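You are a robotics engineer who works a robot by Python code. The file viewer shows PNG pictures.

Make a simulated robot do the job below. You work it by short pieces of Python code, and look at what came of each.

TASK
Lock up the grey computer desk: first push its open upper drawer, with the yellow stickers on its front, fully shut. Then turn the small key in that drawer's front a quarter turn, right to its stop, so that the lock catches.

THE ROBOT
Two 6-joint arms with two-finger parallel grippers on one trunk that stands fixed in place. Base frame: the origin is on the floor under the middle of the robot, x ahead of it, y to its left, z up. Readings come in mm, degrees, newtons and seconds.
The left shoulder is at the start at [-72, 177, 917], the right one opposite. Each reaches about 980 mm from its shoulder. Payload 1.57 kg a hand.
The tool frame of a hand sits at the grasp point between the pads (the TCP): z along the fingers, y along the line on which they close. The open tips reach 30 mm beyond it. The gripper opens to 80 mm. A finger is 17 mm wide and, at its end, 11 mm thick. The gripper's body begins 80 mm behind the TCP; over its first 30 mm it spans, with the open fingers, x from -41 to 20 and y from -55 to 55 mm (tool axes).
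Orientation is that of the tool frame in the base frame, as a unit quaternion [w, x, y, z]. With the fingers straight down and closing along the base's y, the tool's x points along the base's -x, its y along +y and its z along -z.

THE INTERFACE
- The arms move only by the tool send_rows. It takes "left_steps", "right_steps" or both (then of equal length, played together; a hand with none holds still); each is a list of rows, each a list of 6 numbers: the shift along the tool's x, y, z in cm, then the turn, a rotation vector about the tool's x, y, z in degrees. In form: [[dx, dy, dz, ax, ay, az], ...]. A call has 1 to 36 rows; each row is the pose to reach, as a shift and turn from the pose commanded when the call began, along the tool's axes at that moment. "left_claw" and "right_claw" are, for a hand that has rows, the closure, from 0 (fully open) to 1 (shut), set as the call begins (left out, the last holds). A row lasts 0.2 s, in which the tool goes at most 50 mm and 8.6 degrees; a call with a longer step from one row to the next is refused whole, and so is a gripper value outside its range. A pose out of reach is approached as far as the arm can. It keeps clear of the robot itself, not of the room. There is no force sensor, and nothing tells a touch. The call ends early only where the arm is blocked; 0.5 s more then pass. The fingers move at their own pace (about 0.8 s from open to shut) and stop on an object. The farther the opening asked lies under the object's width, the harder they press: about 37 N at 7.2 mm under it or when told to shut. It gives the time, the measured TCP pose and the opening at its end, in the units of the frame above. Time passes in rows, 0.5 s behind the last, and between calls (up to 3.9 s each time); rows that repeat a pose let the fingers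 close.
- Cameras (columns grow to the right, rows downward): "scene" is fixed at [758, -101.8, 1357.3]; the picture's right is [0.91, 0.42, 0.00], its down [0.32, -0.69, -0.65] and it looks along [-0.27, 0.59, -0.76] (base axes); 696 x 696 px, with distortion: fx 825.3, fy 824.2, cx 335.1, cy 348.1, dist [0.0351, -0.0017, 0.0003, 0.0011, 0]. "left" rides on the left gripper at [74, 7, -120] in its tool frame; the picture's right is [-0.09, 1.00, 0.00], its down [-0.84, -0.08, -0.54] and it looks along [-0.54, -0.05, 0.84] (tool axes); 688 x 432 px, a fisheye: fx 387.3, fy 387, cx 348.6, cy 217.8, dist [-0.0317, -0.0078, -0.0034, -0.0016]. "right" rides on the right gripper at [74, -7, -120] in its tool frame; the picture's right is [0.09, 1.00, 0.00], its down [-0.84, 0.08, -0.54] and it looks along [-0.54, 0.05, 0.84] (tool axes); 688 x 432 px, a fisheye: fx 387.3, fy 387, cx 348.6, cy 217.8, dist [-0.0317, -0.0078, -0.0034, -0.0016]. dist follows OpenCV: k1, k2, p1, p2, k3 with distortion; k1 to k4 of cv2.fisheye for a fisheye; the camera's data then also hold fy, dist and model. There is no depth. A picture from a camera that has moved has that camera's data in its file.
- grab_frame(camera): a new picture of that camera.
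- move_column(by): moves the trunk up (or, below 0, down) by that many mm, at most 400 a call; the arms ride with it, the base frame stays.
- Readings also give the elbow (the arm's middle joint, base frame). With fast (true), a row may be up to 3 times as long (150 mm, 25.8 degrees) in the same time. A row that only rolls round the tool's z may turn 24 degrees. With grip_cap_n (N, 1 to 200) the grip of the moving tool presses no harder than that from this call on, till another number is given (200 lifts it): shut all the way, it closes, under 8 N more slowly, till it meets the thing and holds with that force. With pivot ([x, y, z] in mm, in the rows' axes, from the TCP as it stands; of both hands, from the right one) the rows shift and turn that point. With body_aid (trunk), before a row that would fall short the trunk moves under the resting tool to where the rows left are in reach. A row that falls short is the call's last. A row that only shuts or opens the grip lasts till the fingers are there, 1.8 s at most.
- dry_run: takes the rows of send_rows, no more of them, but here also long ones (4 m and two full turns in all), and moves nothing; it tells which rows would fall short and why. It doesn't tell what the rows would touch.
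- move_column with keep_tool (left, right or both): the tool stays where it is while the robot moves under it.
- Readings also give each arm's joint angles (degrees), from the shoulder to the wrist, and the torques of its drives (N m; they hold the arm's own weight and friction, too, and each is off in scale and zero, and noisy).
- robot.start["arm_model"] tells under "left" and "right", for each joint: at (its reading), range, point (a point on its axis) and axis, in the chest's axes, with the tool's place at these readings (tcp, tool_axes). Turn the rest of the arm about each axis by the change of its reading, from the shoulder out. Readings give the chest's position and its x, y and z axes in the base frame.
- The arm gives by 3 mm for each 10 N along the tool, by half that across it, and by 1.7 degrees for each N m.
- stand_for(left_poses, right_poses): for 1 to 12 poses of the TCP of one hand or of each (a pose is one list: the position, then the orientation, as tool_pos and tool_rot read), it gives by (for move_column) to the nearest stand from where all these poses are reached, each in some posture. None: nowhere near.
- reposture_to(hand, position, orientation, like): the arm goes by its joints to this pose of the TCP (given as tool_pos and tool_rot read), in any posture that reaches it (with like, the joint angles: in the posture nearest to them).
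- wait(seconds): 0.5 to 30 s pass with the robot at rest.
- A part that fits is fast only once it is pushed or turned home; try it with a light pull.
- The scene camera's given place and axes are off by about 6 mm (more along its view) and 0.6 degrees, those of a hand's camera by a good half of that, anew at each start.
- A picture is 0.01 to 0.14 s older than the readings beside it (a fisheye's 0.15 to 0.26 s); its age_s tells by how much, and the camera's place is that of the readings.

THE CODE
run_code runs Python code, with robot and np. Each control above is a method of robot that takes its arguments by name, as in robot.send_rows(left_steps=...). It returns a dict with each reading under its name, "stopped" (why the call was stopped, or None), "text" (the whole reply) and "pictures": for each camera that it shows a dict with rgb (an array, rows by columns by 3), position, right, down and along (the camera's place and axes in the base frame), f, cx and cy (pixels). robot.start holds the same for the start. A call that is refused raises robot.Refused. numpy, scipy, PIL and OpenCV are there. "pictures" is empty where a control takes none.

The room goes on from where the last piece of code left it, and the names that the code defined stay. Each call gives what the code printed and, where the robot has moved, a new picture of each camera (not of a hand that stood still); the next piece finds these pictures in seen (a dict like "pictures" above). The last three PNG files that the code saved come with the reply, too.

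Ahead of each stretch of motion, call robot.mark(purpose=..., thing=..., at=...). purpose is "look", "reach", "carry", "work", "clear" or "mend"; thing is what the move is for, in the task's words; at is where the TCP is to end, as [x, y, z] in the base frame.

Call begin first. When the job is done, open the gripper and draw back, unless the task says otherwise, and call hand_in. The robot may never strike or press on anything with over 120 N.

Request:
begin()

```text
The code runs in /workdir/runs/start0.
clock: 0.0
left_tool_pos: [284.5, 425.0, 904.7]
left_tool_rot: [0.0, 0.0, 1.0, 0.0]
left_grip_width: 80.0
left_joint angles: [38.6, -1.5, 0.0, 103.5, 6.6, 81.8, -39.0]
left_joint torques: [1.35, -9.35, 0.65, -10.75, -0.24, -0.07, 0.03]
left_elbow: [-15.8, 170.0, 1254.9]
right_tool_pos: [472.7, 43.7, 804.2]
right_tool_rot: [0.0, 0.0, 1.0, 0.0]
right_grip_width: 79.9
right_joint angles: [-23.1, 27.9, 0.0, 108.1, -4.1, 80.4, 23.4]
right_joint torques: [-3.52, -19.27, 1.18, -9.12, 0.41, -0.15, -0.38]
right_elbow: [126.2, -113.5, 1189.2]
trunk travel left (down, up): [-200.0, 128.0]
chest position: [-102.3, -0.0, 922.9]
chest axes: [[0.9834, 0.0, -0.1815], [0.0, 1.0, 0.0], [0.1815, 0.0, 0.9834]]
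at 0 s; pictures: scene, right, left
```

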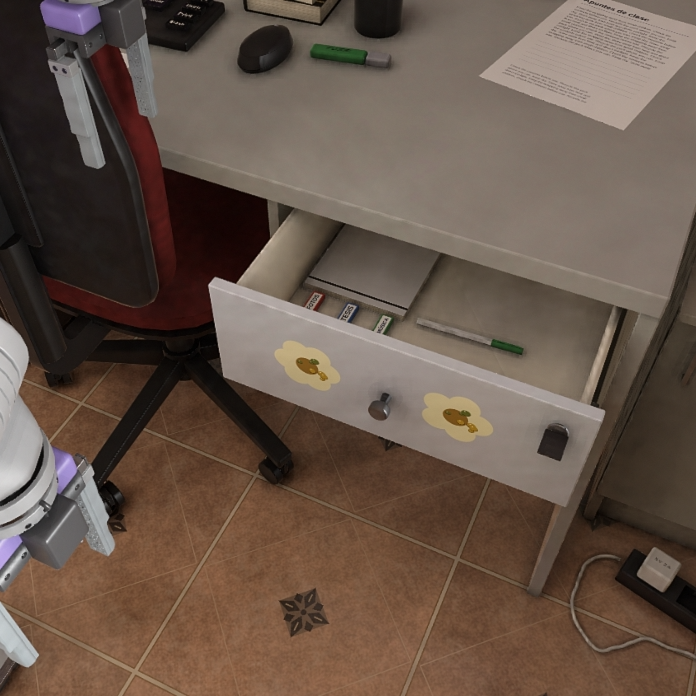

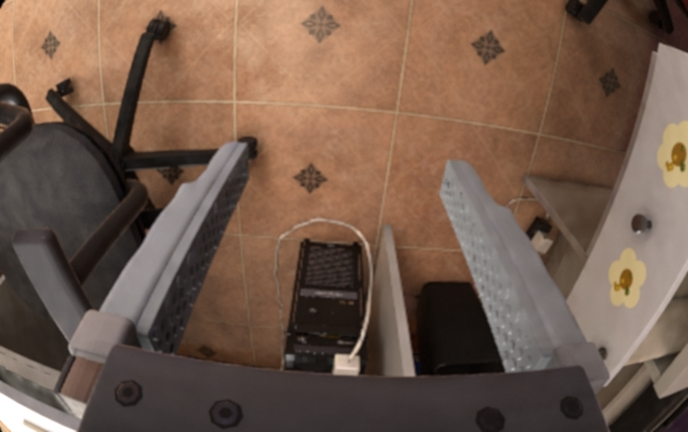

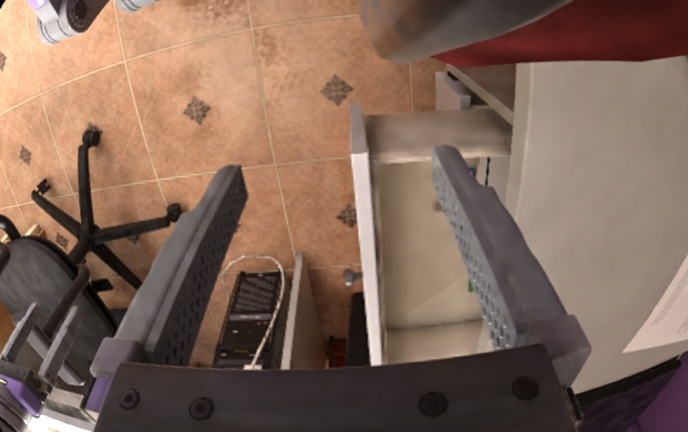

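```python
from PIL import Image
import pprint
s=robot.start
print(s.keys())
for k,v in s.items():
    if k not in('pictures',): pprint.pprint((k,v))
for c,p in s['pictures'].items():
    print(c,{k:v for k,v in p.items() if k!='rgb'})
im=Image.fromarray(s['pictures']['scene']['rgb'])
im.crop((480,370,640,530)).resize((960,960),Image.BICUBIC).save('a.png')
im.crop((180,180,696,560)).resize((1548,1140),Image.BICUBIC).save('b.png')
Image.fromarray(s['pictures']['left']['rgb']).resize((1376,864),Image.BICUBIC).save('c.png')
```

```text
dict_keys(['stopped', 'text', 'clock', 'left_tool_pos', 'left_tool_rot', 'left_grip_width', 'left_joint angles', 'left_joint torques', 'left_elbow', 'right_tool_pos', 'right_tool_rot', 'right_grip_width', 'right_joint angles', 'right_joint torques', 'right_elbow', 'trunk travel left (down, up)', 'chest position', 'chest axes', 'pictures', 'arm_model'])
('stopped', None)
('text',
 'clock: 0.0\n'
 'left_tool_pos: [284.5, 425.0, 904.7]\n'
 'left_tool_rot: [0.0, 0.0, 1.0, 0.0]\n'
 'left_grip_width: 80.0\n'
 'left_joint angles: [38.6, -1.5, 0.0, 103.5, 6.6, 81.8, -39.0]\n'
 'left_joint torques: [1.35, -9.35, 0.65, -10.75, -0.24, -0.07, 0.03]\n'
 'left_elbow: [-15.8, 170.0, 1254.9]\n'
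 'right_tool_pos: [472.7, 43.7, 804.2]\n'
 'right_tool_rot: [0.0, 0.0, 1.0, 0.0]\n'
 'right_grip_width: 79.9\n'
 'right_joint angles: [-23.1, 27.9, 0.0, 108.1, -4.1, 80.4, 23.4]\n'
 'right_joint torques: [-3.52, -19.27, 1.18, -9.12, 0.41, -0.15, -0.38]\n'
 'right_elbow: [126.2, -113.5, 1189.2]\n'
 'trunk travel left (down, up): [-200.0, 128.0]\n'
 'chest position: [-102.3, -0.0, 922.9]\n'
 'chest axes: [[0.9834, 0.0, -0.1815], [0.0, 1.0, 0.0], [0.1815, 0.0, 0.9834]]')
('clock', 0.0)
('left_tool_pos', [284.5, 425.0, 904.7])
('left_tool_rot', [0.0, 0.0, 1.0, 0.0])
('left_grip_width', 80.0)
('left_joint angles', [38.6, -1.5, 0.0, 103.5, 6.6, 81.8, -39.0])
('left_joint torques', [1.35, -9.35, 0.65, -10.75, -0.24, -0.07, 0.03])
('left_elbow', [-15.8, 170.0, 1254.9])
('right_tool_pos', [472.7, 43.7, 804.2])
('right_tool_rot', [0.0, 0.0, 1.0, 0.0])
('right_grip_width', 79.9)
('right_joint angles', [-23.1, 27.9, 0.0, 108.1, -4.1, 80.4, 23.4])
('right_joint torques', [-3.52, -19.27, 1.18, -9.12, 0.41, -0.15, -0.38])
('right_elbow', [126.2, -113.5, 1189.2])
('trunk travel left (down, up)', [-200.0, 128.0])
('chest position', [-102.3, -0.0, 922.9])
('chest axes', [[0.9834, 0.0, -0.1815], [0.0, 1.0, 0.0], [0.1815, 0.0, 0.9834]])
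('arm_model',
 {'left': {'at': [38.58, -1.49, 0.0, 103.53, 6.56, 81.83, -39.04],
           'axis': [[0.0, 0.0, 1.0],
                    [0.0, 0.0, 0.0],
                    [0.0, 0.0, 0.0],
                    [0.0, 0.0, 0.0],
                    [-0.7817, -0.6236, 0.0],
                    [-0.6195, 0.7766, -0.1143],
                    [-0.1817, -0.0002, 0.9834]],
           'point': [[30.0, 176.6, -161.9],
                     [30.0, 176.6, 0.0],
                     [27.9, 174.9, 102.9],
                     [23.0, 171.0, 343.1],
                     [263.8, 363.1, 269.0],
                     [342.0, 425.4, 269.0],
                     [353.8, 425.5, 205.0]],
           'range': [[-129.0, 129.0],
                     [-52.0, 84.0],
                     [0.0, 0.0],
                     [28.0, 167.0],
                     [-164.0, 164.0],
                     [-115.0, 115.0],
                     [-172.0, 172.0]],
           'slides': [False, False, False, False, False, False, False],
           'tcp': [381.9, 425.5, 52.6],
           'tool_axes': [[-0.9834, -0.0001, -0.1817],
                         [-0.0001, 1.0, 0.0001],
                         [0.1817, 0.0002, -0.9834]]},
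  'right': {'at': [-23.06, 27.92, 0.0, 108.11, -4.13, 80.38, 23.41],
            'axis': [[0.0, 0.0, -1.0],
                     [0.0, 0.0, 0.0],
                     [0.0, 0.0, 0.0],
                     [0.0, 0.0, 0.0],
                     [0.9201, 0.3917, 0.0],
                     [-0.3907, 0.9177, -0.0721],
                     [0.1815, 0.0, -0.9834]],
            'point': [[30.0, -176.6, -161.9],
                      [30.0, -176.6, 0.0],
                      [74.4, -157.7, 91.0],
                      [177.9, -113.6, 303.2],
                      [454.9, 4.4, 204.8],
                      [546.9, 43.5, 204.8],
                      [558.7, 43.5, 140.9]],
            'range': [[-129.0, 129.0],
                      [-52.0, 84.0],
                      [0.0, 0.0],
                      [28.0, 167.0],
                      [-164.0, 164.0],
                      [-115.0, 115.0],
                      [-172.0, 172.0]],
            'slides': [False, False, False, False, False, False, False],
            'tcp': [586.9, 43.5, -11.6],
            'tool_axes': [[-0.9834, 0.0001, -0.1815],
                          [0.0001, 1.0, 0.0001],
                          [0.1815, 0.0, -0.9834]]}})
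scene {'position': array([ 758. , -101.8, 1357.3]), 'right': array([0.9078, 0.4195, 0.    ]), 'down': array([ 0.3194, -0.6912, -0.6482]), 'along': array([-0.2719,  0.5884, -0.7614]), 'f': 825.3, 'cx': 335.1, 'cy': 348.1, 'fy': 824.2, 'dist': array([ 0.0351, -0.0017,  0.0003,  0.0011,  0.    ]), 'model': 'radial', 'age_s': 0.041}
right {'position': array([399.6,  38.1, 924.7]), 'right': array([-9.300e-02,  9.957e-01,  5.000e-04]), 'down': array([0.8368, 0.0779, 0.5419]), 'along': array([ 0.5395,  0.0508, -0.8405]), 'f': 387.3, 'cx': 348.6, 'cy': 217.8, 'fy': 387.0, 'dist': array([-0.0317, -0.0078, -0.0034, -0.0016]), 'model': 'fisheye', 'age_s': 0.225}
left {'position': array([ 209.7,  432.4, 1024.4]), 'right': array([9.160e-02, 9.958e-01, 5.000e-04]), 'down': array([ 0.8365, -0.0772,  0.5424]), 'along': array([ 0.5401, -0.0493, -0.8401]), 'f': 387.3, 'cx': 348.6, 'cy': 217.8, 'fy': 387.0, 'dist': array([-0.0317, -0.0078, -0.0034, -0.0016]), 'model': 'fisheye', 'age_s': 0.222}
at 0 s; pictures: a.png, b.png, c.png
```

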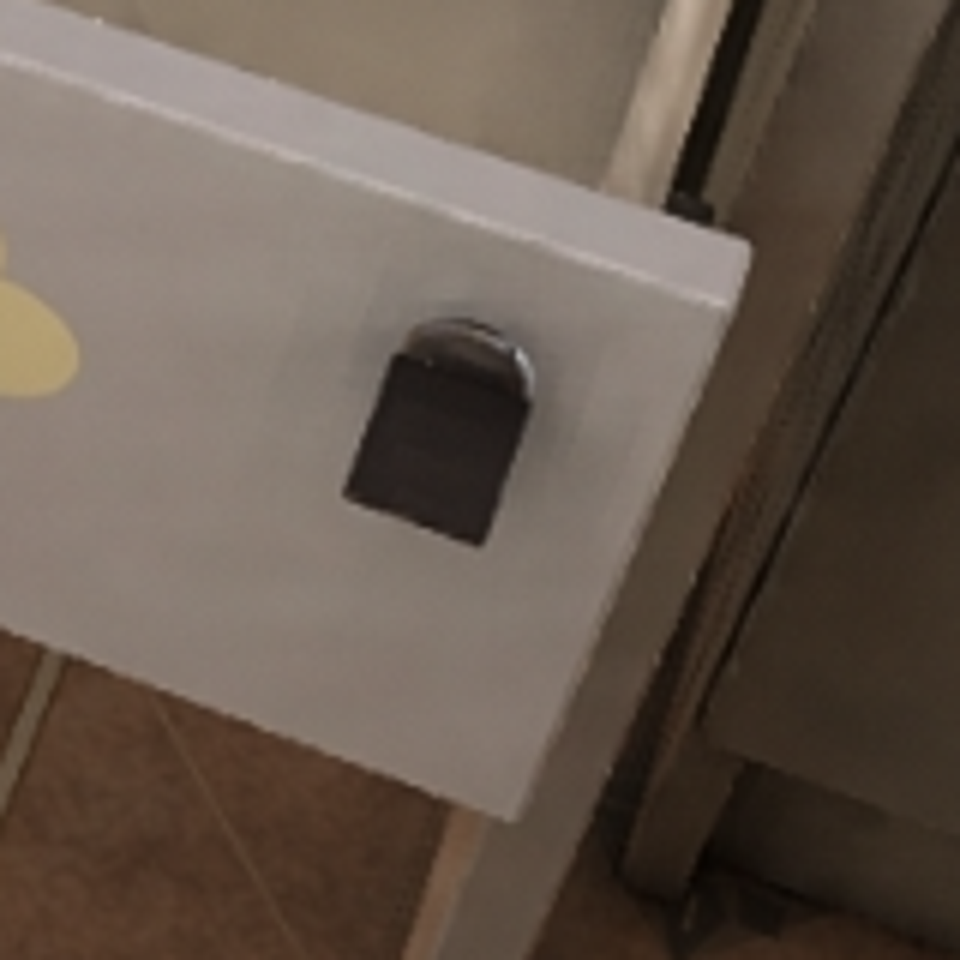

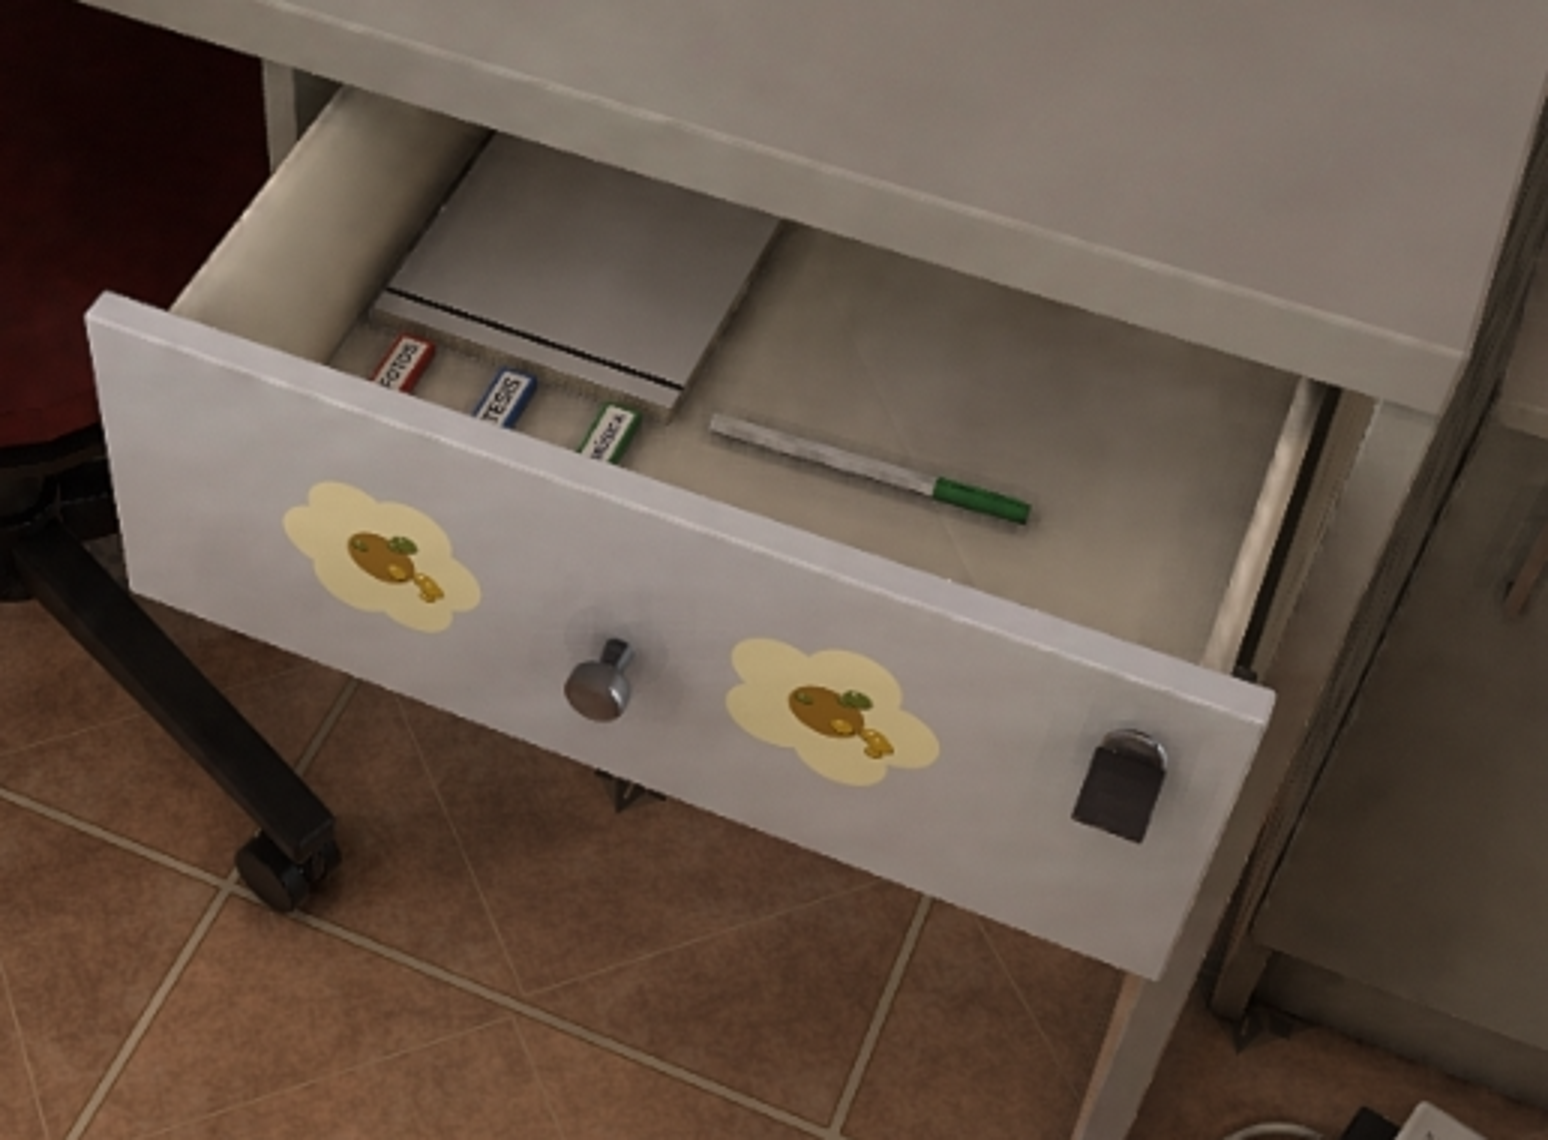

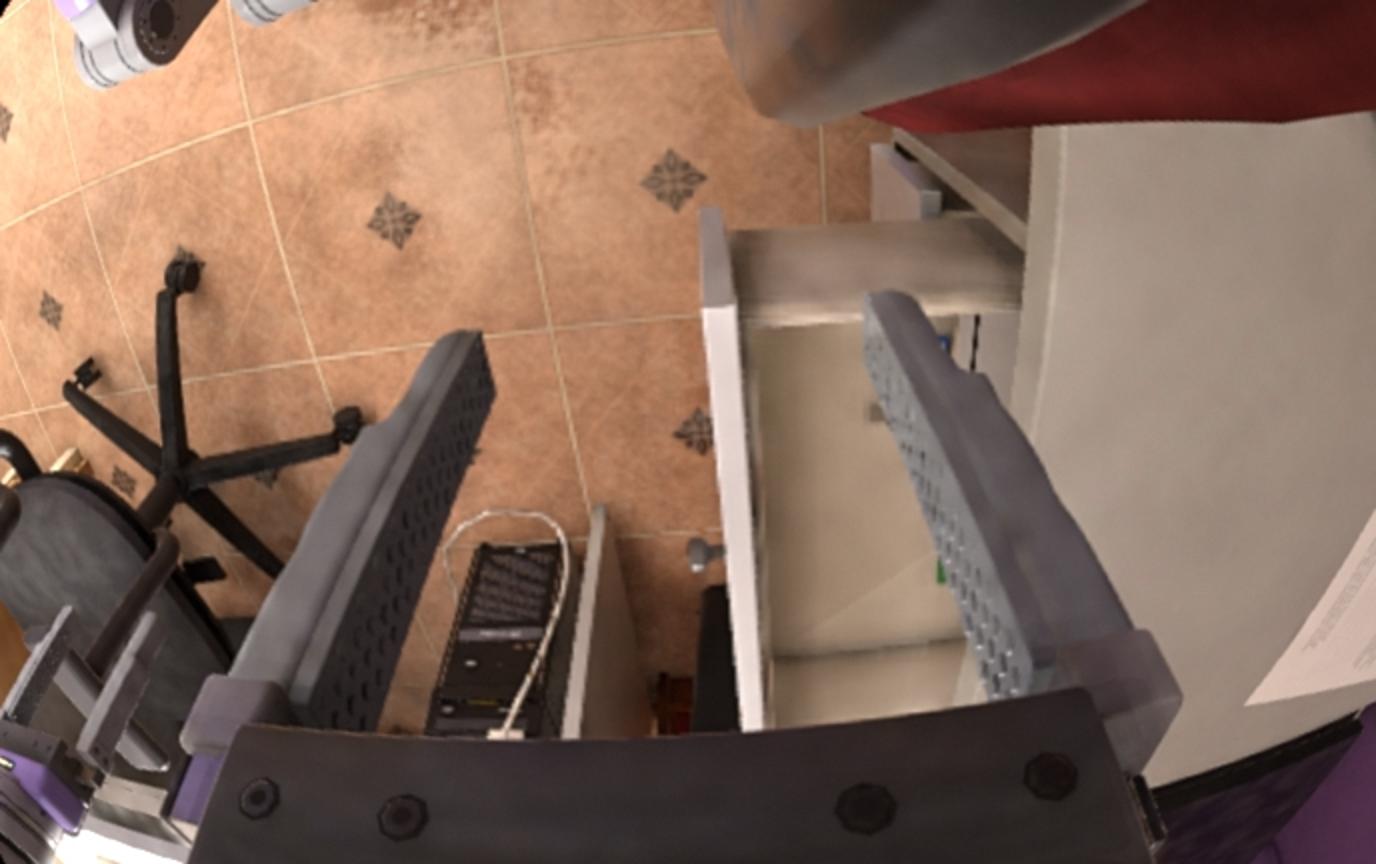

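```python
import cv2
from scipy.spatial.transform import Rotation as Rot
P0=s['pictures']
def ray(p,u,v):
    K=np.array([[p['f'],0,p['cx']],[0,p['fy'],p['cy']],[0,0,1]])
    pt=np.array([[[u,v]]],float)
    if p['model']=='fisheye':
        x=(u-p['cx'])/p['f'];y=(v-p['cy'])/p['fy'];rd=np.hypot(x,y);k=p['dist']
        th=rd
        for _ in range(30):
            th=rd/(1+k[0]*th**2+k[1]*th**4+k[2]*th**6+k[3]*th**8)
        d=np.array([np.sin(th)*x/rd,np.sin(th)*y/rd,np.cos(th)])
    else:
        q=cv2.undistortPoints(pt,K,p['dist'])[0,0]; d=np.array([q[0],q[1],1.])
    w=d[0]*p['right']+d[1]*p['down']+d[2]*p['along']
    return np.array(p['position'],float),w/np.linalg.norm(w)
def proj(p,X):
    X=np.array(X,float)-p['position']; c=np.array([X@p['right'],X@p['down'],X@p['along']])
    k=p['dist']
    if p['model']=='fisheye':
        r=np.hypot(c[0],c[1]);th=np.arctan2(r,c[2]);rd=th*(1+k[0]*th**2+k[1]*th**4+k[2]*th**6+k[3]*th**8)
        return np.array([p['cx']+p['f']*rd*c[0]/r,p['cy']+p['fy']*rd*c[1]/r])
    K=np.array([[p['f'],0,p['cx']],[0,p['fy'],p['cy']],[0,0,1]])
    return cv2.projectPoints(c[None],np.zeros(3),np.zeros(3),K,k)[0][0,0]
def tri(*obs):
    A=np.zeros((3,3));b=np.zeros(3);rs=[ray(*o) for o in obs]
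    for o,d in rs:
        M=np.eye(3)-np.outer(d,d);A+=M;b+=M@o
    X=np.linalg.solve(A,b)
    return X.round(1),[round(float(np.linalg.norm(np.cross(X-o,d))),1) for o,d in rs]
def onplane(p,u,v,ax,val):
    o,d=ray(p,u,v); return o+d*(val-o[ax])/d[ax]
def crop(p,box,sc,name,gamma=1,step=None):
    from PIL import ImageDraw
    a=p['rgb']
    if gamma!=1: a=(255*(a/255.)**gamma).astype(np.uint8)
    im=Image.fromarray(a).crop(box).resize(((box[2]-box[0])*sc,(box[3]-box[1])*sc),Image.BICUBIC)
    d=ImageDraw.Draw(im)
    step=step or 20
    for u in range((box[0]//step+1)*step,box[2],step):
        x=(u-box[0]+.5)*sc; d.line([(x,0),(x,12)],fill=(0,255,0)); d.text((x+2,12),str(u),fill=(0,255,0))
    for v in range((box[1]//step+1)*step,box[3],step):
        y=(v-box[1]+.5)*sc; d.line([(0,y),(12,y)],fill=(0,255,0)); d.text((14,y-4),str(v),fill=(0,255,0))
    im.save(name)
crop(P0['right'],(500,20,688,400),4,'a.png',0.8)
crop(P0['left'],(320,20,560,380),4,'b.png',0.8)
crop(P0['scene'],(130,120,420,440),4,'c.png',0.7)
```

```text
at 0 s; pictures: a.png, b.png, c.png
```

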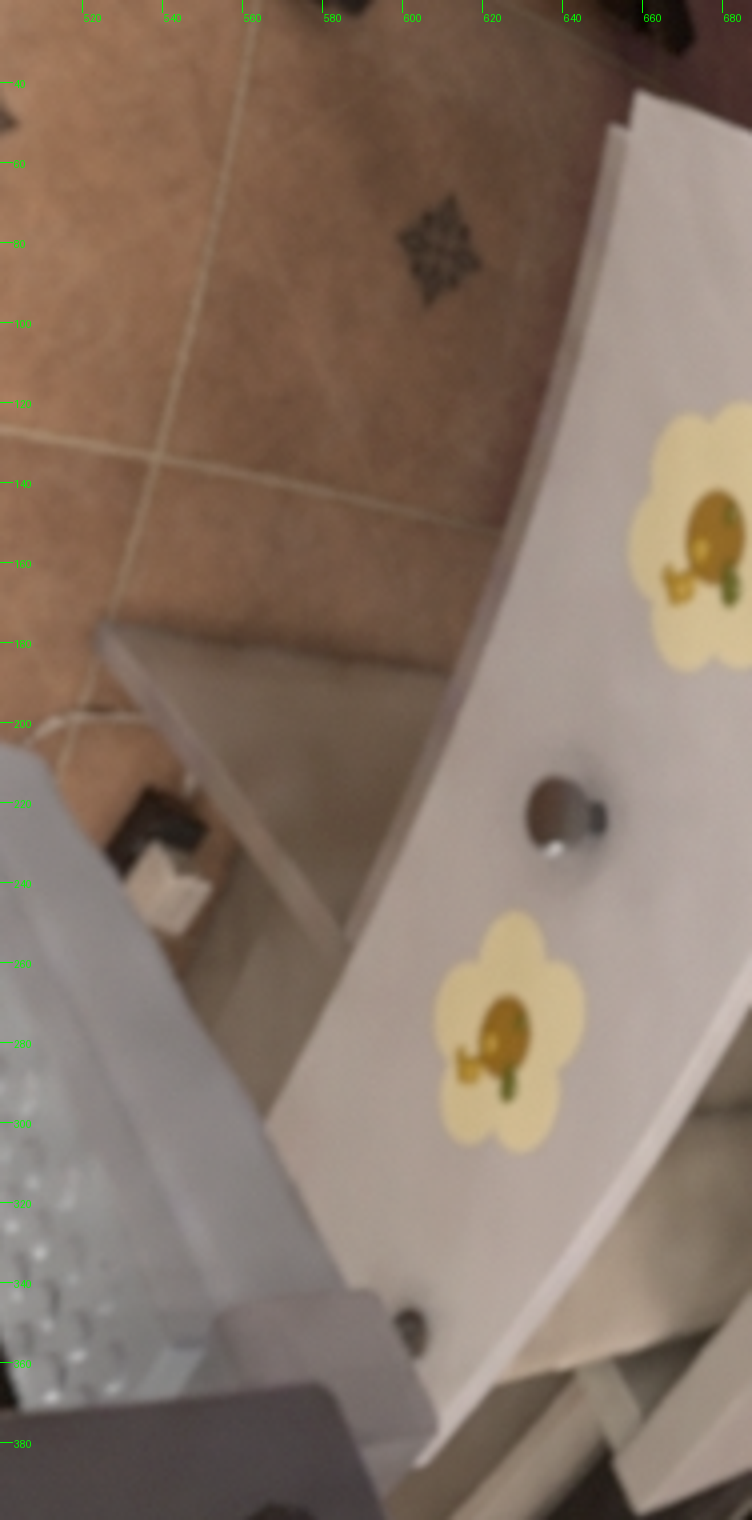

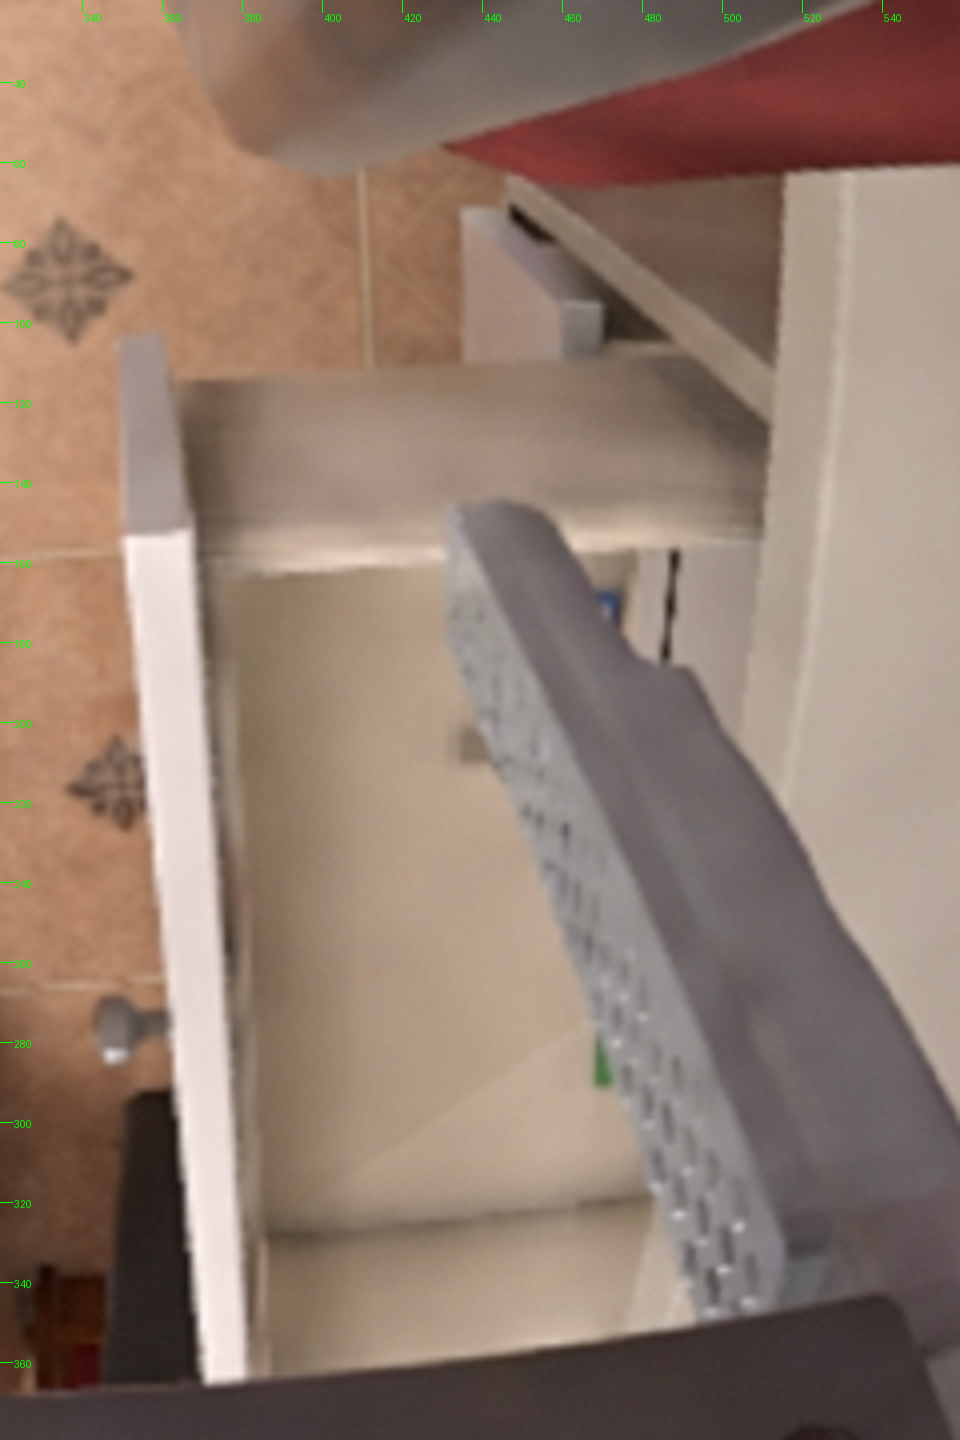

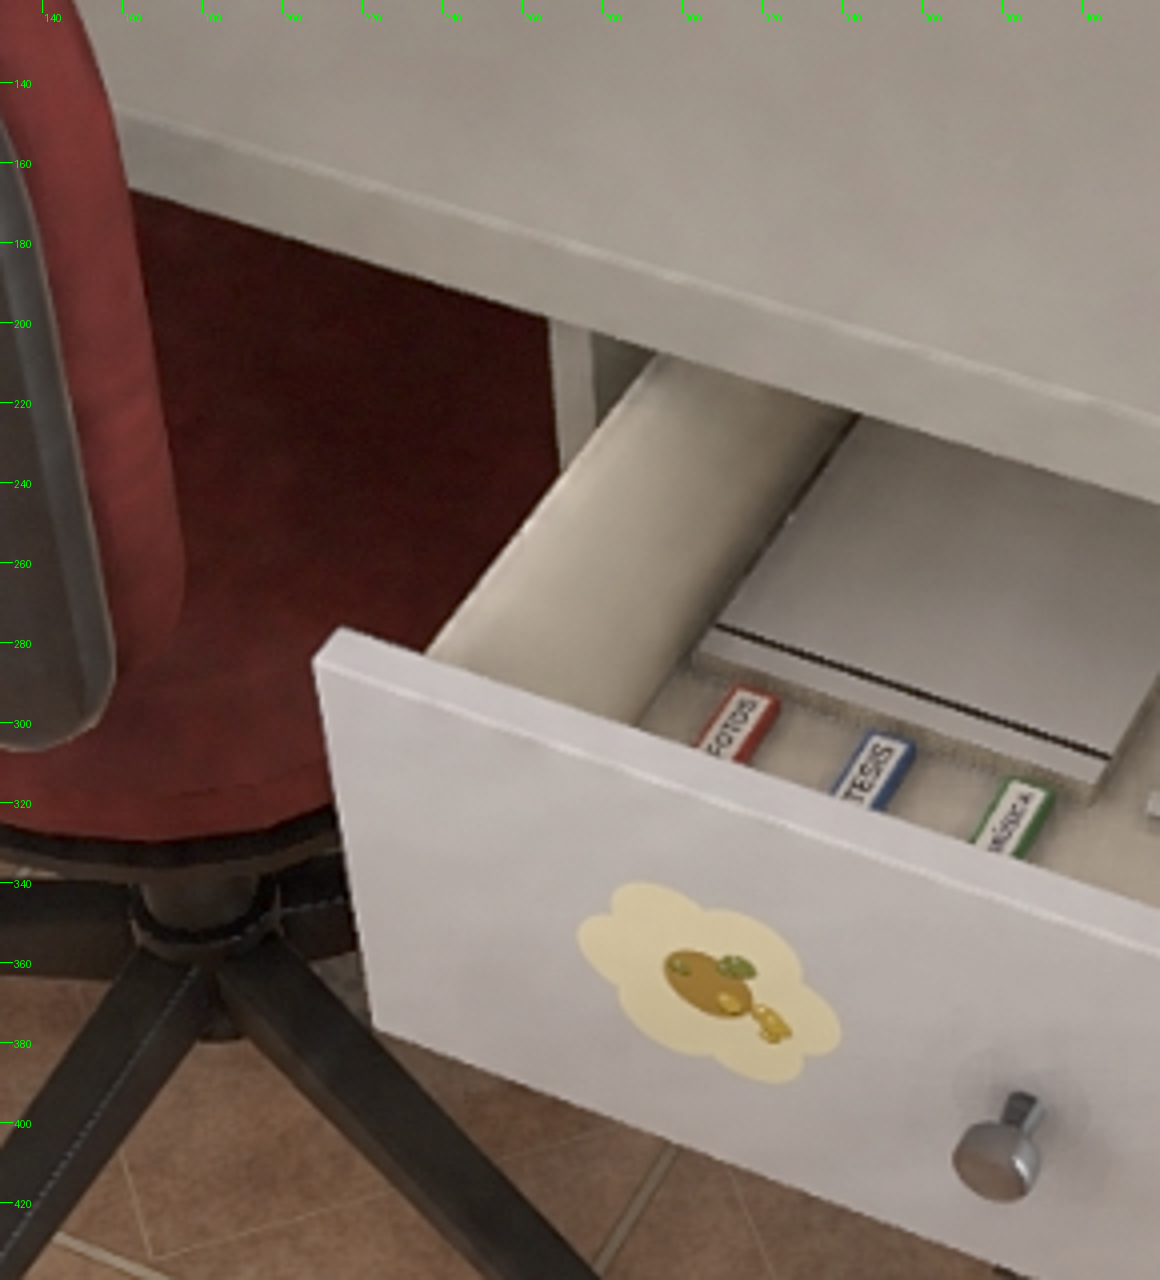

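```python
S,L,R=P0['scene'],P0['left'],P0['right']
print('TLf',tri((S,208,284.5),(L,350.8,153.3)))
print('TLb',tri((S,214.8,276.3),(L,367.5,151.8)))
print('BL',tri((S,222.8,376.3),(L,349.5,104),(R,658.8,42.3)),tri((S,222.8,376.3),(L,349.5,104)))
print('TRf',tri((S,600.8,420),(R,603.8,386)))
print('knob',tri((S,379,408),(L,347.5,276),(R,638,222)))
print('st1',tri((S,306.5,365),(R,678.5,153.5)))
print('st2',tri((S,455,417),(R,625,278)))
print('lock',tri((S,557.5,433),(R,601,352)))
print('desk corner top',tri((S,667,298),(R,659,397)))
print('leg foot',tri((S,533,595),(R,524,177)), onplane(S,533,595,2,0), onplane(R,524,177,2,0))
```

```text
TLf (array([352.6, 425.9, 700.5]), [5.5, 5.5])
TLb (array([352.7, 441. , 699.6]), [5.3, 5.3])
BL (array([350.9, 425.2, 538.8]), [6.4, 5.0, 2.8]) (array([352.4, 425.1, 536.9]), [5.5, 5.5])
TRf (array([793. , 435.7, 702.8]), [6.0, 6.0])
knob (array([570.4, 403.9, 620.2]), [6.9, 6.9, 2.7])
st1 (array([472. , 436.6, 615.1]), [2.1, 2.1])
st2 (array([654.9, 433. , 622.7]), [1.7, 1.7])
lock (array([760.6, 430. , 663.1]), [3.0, 3.0])
desk corner top (array([817.4, 583.2, 740.8]), [3.2, 3.2])
leg foot (array([814.8, 593.7, -17.6]), [0.4, 0.4]) [814.18230117 584.37513944   0.        ] [807.08011474 583.81912097   0.        ]
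at 0 s; pictures: none, as the robot has not moved
```

```python
np.set_printoptions(suppress=True,precision=2)
print('lower TLf',onplane(L,460,95,0,350),'TLb',onplane(L,470,95,0,350),'BLf',onplane(L,435,71,0,350))
print('upper TLf',onplane(L,350.8,153.3,0,350),'TLb',onplane(L,367.5,151.8,0,350),'BLf',onplane(L,349.5,104,0,350))
for uv in[(447,64),(511,112),(511,124),(447,68)]:
    print('side',uv,onplane(L,*uv,0,335),onplane(L,*uv,0,350))
for uv in [(532,63),(518,200),(514,63),(505,200)]:
    print('top edge',uv,onplane(L,*uv,2,740),onplane(L,*uv,2,712))
for uv in [(160,149),(400,218),(667,298)]:
    print('scene top edge',uv,onplane(S,*uv,2,740))
print('drawer top edge',onplane(S,208,284.5,2,701),onplane(S,600.8,420,2,701))
print('drawer bot edge',onplane(S,222.8,376.3,2,538),onplane(S,565.2,506.5,2,538))
print('panel foot',onplane(R,387,226,2,0),onplane(L,300,253,2,0))
print('tower',onplane(R,303,240,2,0),onplane(R,360,243,2,0))
for uv in [(546,429),(568,437),(560,461),(537.5,453)]:
    print('key',onplane(S,*uv,2,666))
def q_of(M): 
    q=Rot.from_matrix(M).as_quat(); return [q[3],q[0],q[1],q[2]]
def M_of(q): return Rot.from_quat([q[1],q[2],q[3],q[0]]).as_matrix()
Mg=np.array([[-1,0,0],[0,0,1],[0,1,0]],float).T
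Mt=Rot.from_euler('y',90,degrees=True).as_matrix()@Mg
Mn=Rot.from_euler('y',-90,degrees=True).as_matrix()@Mg
for poses in ([[760,550,663]+q_of(Mg)],[[760,550,663]+q_of(Mg),[760,550,663]+q_of(Mt)],[[600,360,650]+q_of(Mg),[600,560,650]+q_of(Mg)],[[760,550,663]+q_of(Mn)]):
    try: print(robot.stand_for(left_poses=poses))
    except Exception as e: print('E',e)
```

```text
lower TLf [350.   573.21 517.18] TLb [350.   587.53 518.22] BLf [350.   573.78 347.45]
upper TLf [350.   421.67 697.52] TLb [350.   437.02 697.16] BLf [350.   420.9  531.87]
side (447, 64) [335.   593.2  360.03] [350.   612.45 280.49]
side (511, 112) [335.   597.6  643.33] [350.   617.37 597.71]
side (511, 124) [335.   581.82 681.78] [350.   599.71 640.76]
side (447, 68) [335.   584.12 396.93] [350.   602.28 321.81]
top edge (532, 63) [261.29 572.75 740.  ] [266.37 586.56 712.  ]
top edge (518, 200) [387.48 571.53 740.  ] [404.98 585.23 712.  ]
top edge (514, 63) [261.97 556.5  740.  ] [267.12 568.72 712.  ]
top edge (505, 200) [386.46 558.1  740.  ] [403.86 570.48 712.  ]
scene top edge (160, 149) [206.27 577.56 740.  ]
scene top edge (400, 218) [522.96 582.11 740.  ]
scene top edge (667, 298) [818.98 580.02 740.  ]
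drawer top edge [355.52 430.63 701.  ] [795.43 430.19 701.  ]
drawer bot edge [355.99 429.05 538.  ] [795.94 428.04 538.  ]
panel foot [1010.96  207.16    0.  ] [994.16 195.93   0.  ]
tower [1083.83  -33.51    0.  ] [1078.77  136.      0.  ]
key [750.04 424.22 666.  ]
key [772.57 423.97 666.  ]
key [772.64 392.73 666.  ]
key [750.17 392.52 666.  ]
{'stopped': None, 'text': 'by: None', 'by': None, 'pictures': {}}
{'stopped': None, 'text': 'by: None', 'by': None, 'pictures': {}}
{'stopped': None, 'text': 'by: -200.0', 'by': -200.0, 'pictures': {}}
{'stopped': None, 'text': 'by: None', 'by': None, 'pictures': {}}
at 0 s; pictures: scene
```

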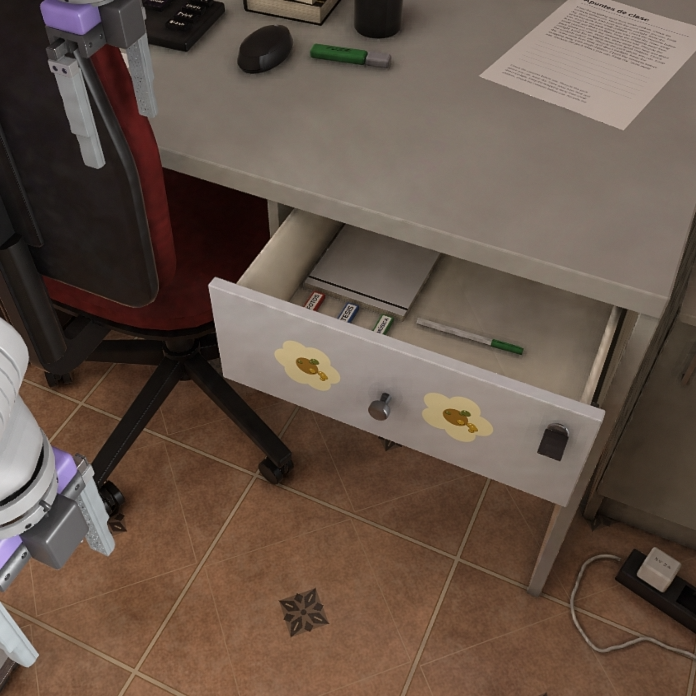

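```python
def Ry(a): return Rot.from_euler('y',a,degrees=True).as_matrix()
def Rz(a): return Rot.from_euler('z',a,degrees=True).as_matrix()
def Rx(a): return Rot.from_euler('x',a,degrees=True).as_matrix()
def sf(poses,hand='left'):
    try: return robot.stand_for(**{hand+'_poses':poses})['by']
    except Exception as e: return 'E'+str(e)
K0=[760,555,663]
for yaw in (0,10,20,30,40,50,60,70):
    M=Rz(-yaw)@Mg
    print(yaw,[ (a,sf([K0+q_of(Ry(a)@M)])) for a in (-90,-45,0,30,45,60,75,90,100)])
```

```text
0 [(-90, None), (-45, None), (0, None), (30, None), (45, None), (60, None), (75, None), (90, None), (100, None)]
10 [(-90, None), (-45, None), (0, None), (30, None), (45, None), (60, None), (75, None), (90, None), (100, None)]
20 [(-90, None), (-45, None), (0, None), (30, None), (45, None), (60, None), (75, None), (90, None), (100, None)]
30 [(-90, None), (-45, None), (0, None), (30, None), (45, None), (60, None), (75, None), (90, None), (100, None)]
40 [(-90, None), (-45, None), (0, -200.0), (30, None), (45, None), (60, None), (75, None), (90, None), (100, None)]
50 [(-90, None), (-45, None), (0, -200.0), (30, -200.0), (45, None), (60, None), (75, None), (90, None), (100, None)]
60 [(-90, None), (-45, None), (0, -200.0), (30, -200.0), (45, None), (60, None), (75, None), (90, None), (100, None)]
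70 [(-90, None), (-45, None), (0, -200.0), (30, -200.0), (45, None), (60, None), (75, None), (90, None), (100, None)]
at 0 s; pictures: scene
```

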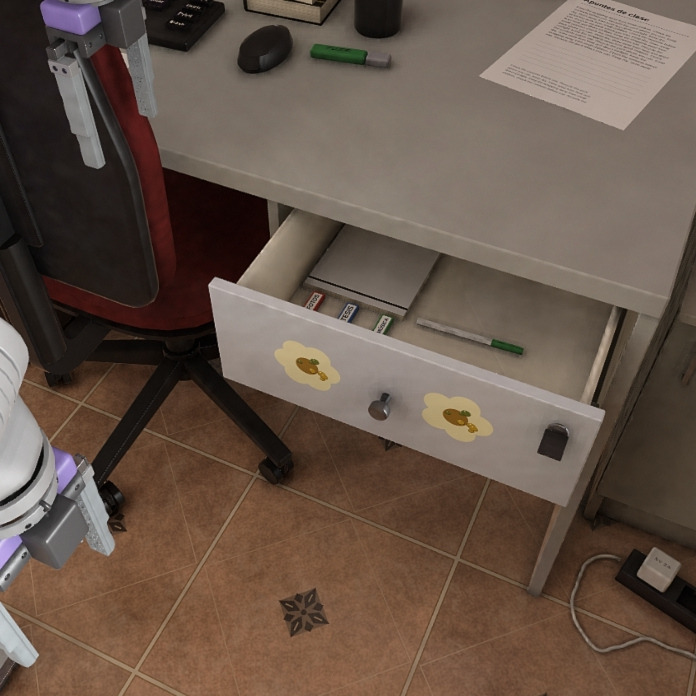

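```python
import time
Mx=Rz(-90)@Mg
t=time.time()
for z in (400,500,600,660,750,850,950,1050):
    lo,hi=700,1100;b=None
    while hi-lo>3:
        m=(lo+hi)/2
        r=sf([[m,177,z]+q_of(Mx)])
        if r is None: hi=m
        else: lo=m;b=r
    print(z,lo,b,round(time.time()-t,1))
```

```text
400 800.0 -200.0 1.0
500 850.0 -200.0 1.8
600 875.0 -200.0 2.7
660 882.8125 -200.0 3.4
750 884.375 -200.0 4.2
850 879.6875 100.0 5.1
950 896.875 100.0 6.0
1050 898.4375 100.0 7.1
at 0 s; pictures: scene
```

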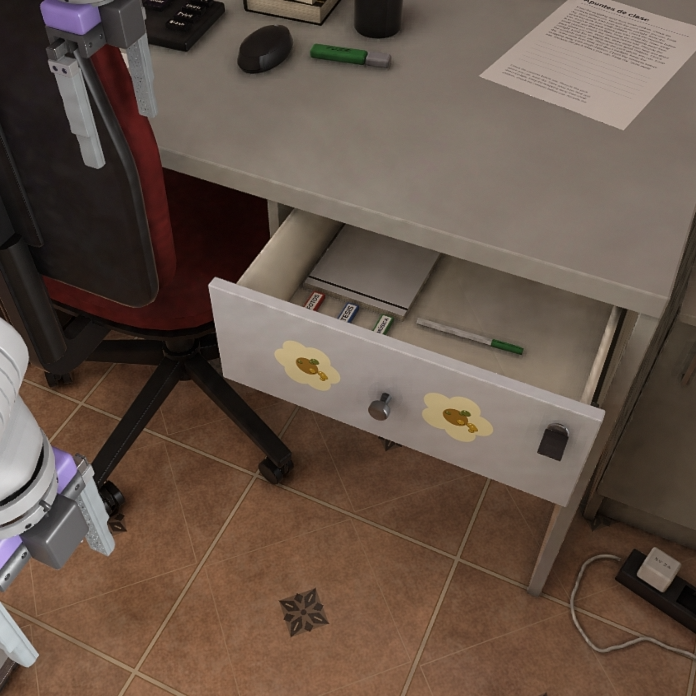

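```python
def Mtool(yaw,roll=0): return Rz(-yaw)@Mg@Rz(roll)
def tcp_from_tip(tip,M,a=30): return np.array(tip,float)-a*M[:,2]
# reach at key
for yaw in (24,26,28,30,32,35):
    M=Mtool(yaw); p=tcp_from_tip([762,556,663],M,25)
    print(yaw,p,[sf([list(p)+q_of(Mtool(yaw,r))]) for r in (0,45,95)])
cmd={'p':np.array(s['left_tool_pos'],float),'M':M_of(s['left_tool_rot'])}
def rows_from(poses):
    out=[]
    for p,M in poses:
        d=cmd['M'].T@(np.array(p)-cmd['p'])/10
        r=Rot.from_matrix(cmd['M'].T@M).as_rotvec(degrees=True)
        out.append([float(x) for x in list(d)+list(r)])
    return out
def ease(n):
    t=np.arange(1,n+1)/n; return t*t*(3-2*t)
def line(p1,M1,n,p0=None,M0=None,prof=None):
    p0=cmd['p'] if p0 is None else p0; M0=cmd['M'] if M0 is None else M0
    rv=Rot.from_matrix(M0.T@M1).as_rotvec()
    return [(p0+(np.array(p1)-p0)*u, M0@Rot.from_rotvec(rv*u).as_matrix()) for u in (ease(n) if prof is None else prof)]
log=[]
def go(poses,**kw):
    r=robot.send_rows(left_steps=rows_from(poses),**kw)
    cmd['p'],cmd['M']=np.array(poses[-1][0],float),poses[-1][1]
    log.append(r); print(r['text'])
    e=np.array(r['left_tool_pos'])-cmd['p']
    print('err',e,'rot err',Rot.from_matrix(cmd['M'].T@M_of(r['left_tool_rot'])).as_rotvec(degrees=True))
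    return r
M1=Mtool(40); p1=tcp_from_tip([685,388,863],M1)
path1=line(p1,M1,18)
print(p1, robot.dry_run(left_steps=rows_from(path1))['text'])
# surroundings
print('chair edge',tri((S,163,200),(L,425,57)), tri((S,140,130),(L,400,62)))
for z in (450,500,650,700): print('grey chair',z,onplane(R,140,205,2,z),onplane(R,148,190,2,z))
```

```text
24 [751.83 533.16 663.  ] [None, None, None]
26 [751.04 533.53 663.  ] [None, None, None]
28 [750.26 533.93 663.  ] [None, None, None]
30 [749.5  534.35 663.  ] [-200.0, -200.0, -200.0]
32 [748.75 534.8  663.  ] [-200.0, -200.0, -200.0]
35 [747.66 535.52 663.  ] [-200.0, -200.0, -200.0]
[665.72 365.02 863.  ] every row is in reach
chair edge (array([261. , 488.9, 741.6]), [5.9, 5.9]) (array([253.9, 466.5, 843.3]), [17.2, 17.2])
grey chair 450 [ 710.95 -267.83  450.  ] [ 682.09 -246.75  450.  ]
grey chair 500 [ 678.16 -235.6   500.  ] [ 652.34 -216.74  500.  ]
grey chair 650 [ 579.77 -138.93  650.  ] [ 563.07 -126.74  650.  ]
grey chair 700 [ 546.98 -106.71  700.  ] [533.32 -96.73 700.  ]
at 0 s; pictures: scene
```

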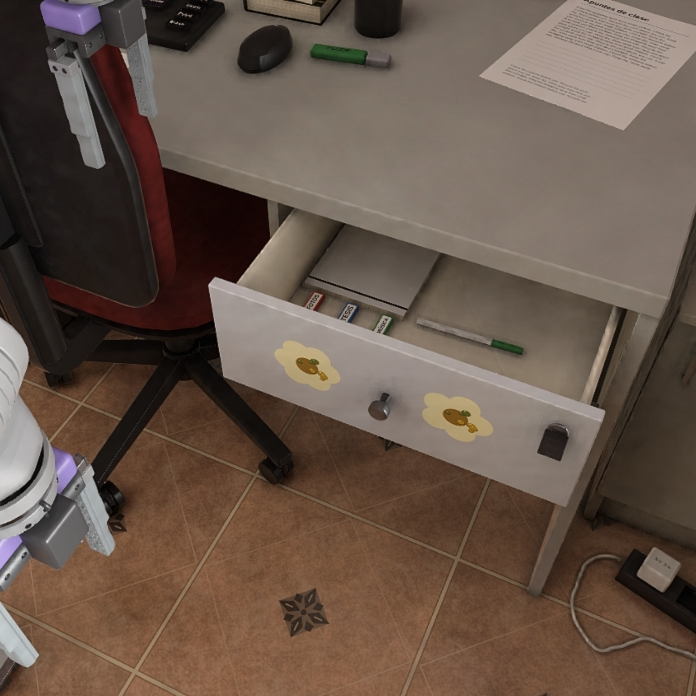

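```python
robot.mark(purpose='reach',thing='open upper drawer',at=[float(x) for x in p1])
r1=go(path1,left_claw=0.6)
```

```text
clock: 4.0
left_tool_pos: [664.9, 364.7, 862.4]
left_tool_rot: [0.243, 0.243, 0.664, 0.664]
left_grip_width: 31.5
left_joint angles: [2.0, 44.6, 0.0, 126.7, -99.0, 48.6, 14.0]
left_joint torques: [0.98, -18.35, 0.58, -9.09, -0.99, 0.04, 0.03]
left_elbow: [207.0, 189.0, 1114.5]
right_tool_pos: [472.7, 43.7, 804.2]
right_tool_rot: [0.0, 0.0, 1.0, 0.0]
right_grip_width: 79.9
right_joint angles: [-23.1, 27.9, 0.0, 108.1, -4.1, 80.4, 23.4]
right_joint torques: [-3.02, -19.64, 1.34, -8.85, 0.44, -0.06, -0.36]
right_elbow: [126.2, -113.5, 1189.2]
left joints allow a turn about the tool's z of: [180.0, -150.0]
trunk travel left (down, up): [-200.0, 128.0]
chest position: [-102.4, -0.0, 922.9]
chest axes: [[0.9834, 0.0, -0.1815], [0.0, 1.0, 0.0], [0.1815, 0.0, 0.9834]]
err [-0.82 -0.32 -0.6 ] rot err [ 0.  -0.2  0. ]
at 4 s; pictures: scene, left
```

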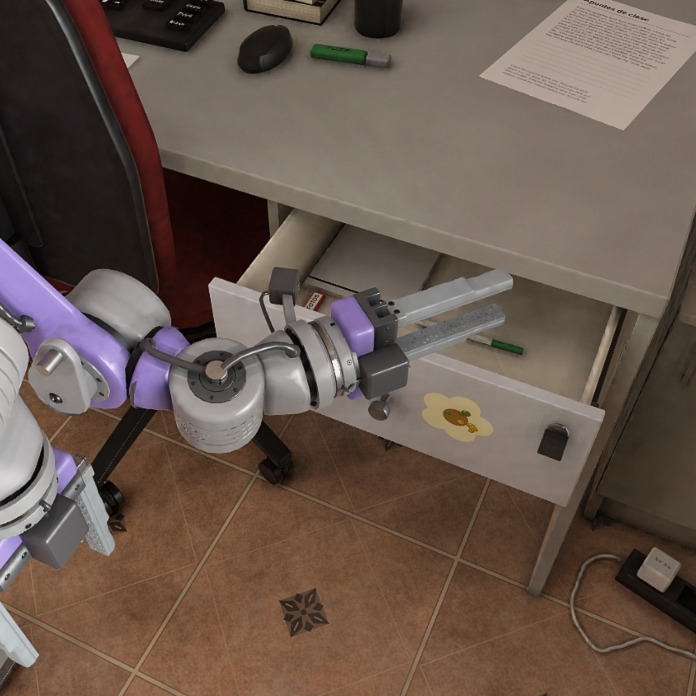

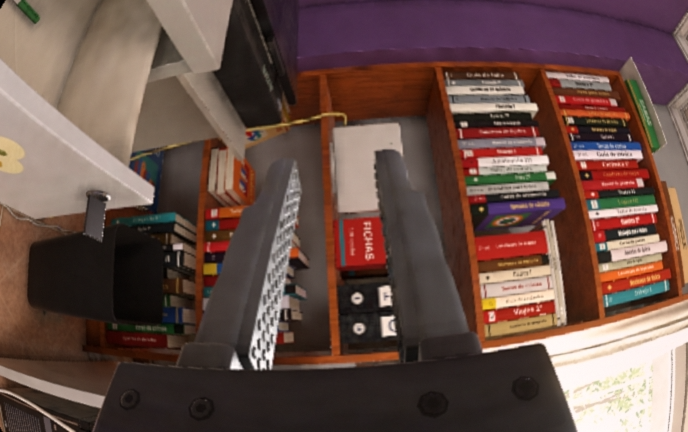

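```python
P1=dict(seen); L1=P1['left']; S1=P1['scene']
print({k:v for k,v in L1.items() if k!='rgb'})
crop(L1,(60,160,170,260),10,'a.png',0.6,10)
crop(S1,(525,405,615,475),12,'b.png',0.5,10)
crop(S1,(440,250,530,350),10,'c.png',0.8,10)
M=M_of(r1['left_tool_rot']);p=np.array(r1['left_tool_pos'])
for sy in (-1,1):
  for sx in(-1,1):
    X=p+M@np.array([sx*8.5,sy*15.75,30]); print(sx,sy,proj(S1,X),proj(L1,X))
```

```text
{'position': array([530.5, 321. , 870.6]), 'right': array([ 0.07, -0.06,  1.  ]), 'down': array([ 0.29, -0.95, -0.08]), 'along': array([ 0.95,  0.29, -0.05]), 'f': 387.3, 'cx': 348.6, 'cy': 217.8, 'fy': 387.0, 'dist': array([-0.03, -0.01, -0.  , -0.  ]), 'model': 'fisheye', 'age_s': 0.207}
-1 -1 [504.82 318.31] [311.55 195.49]
1 -1 [493.91 304.94] [306.12 161.03]
-1 1 [510.96 291.98] [382.1  189.77]
1 1 [499.57 278.52] [380.06 154.7 ]
at 4 s; pictures: a.png, b.png, c.png
```

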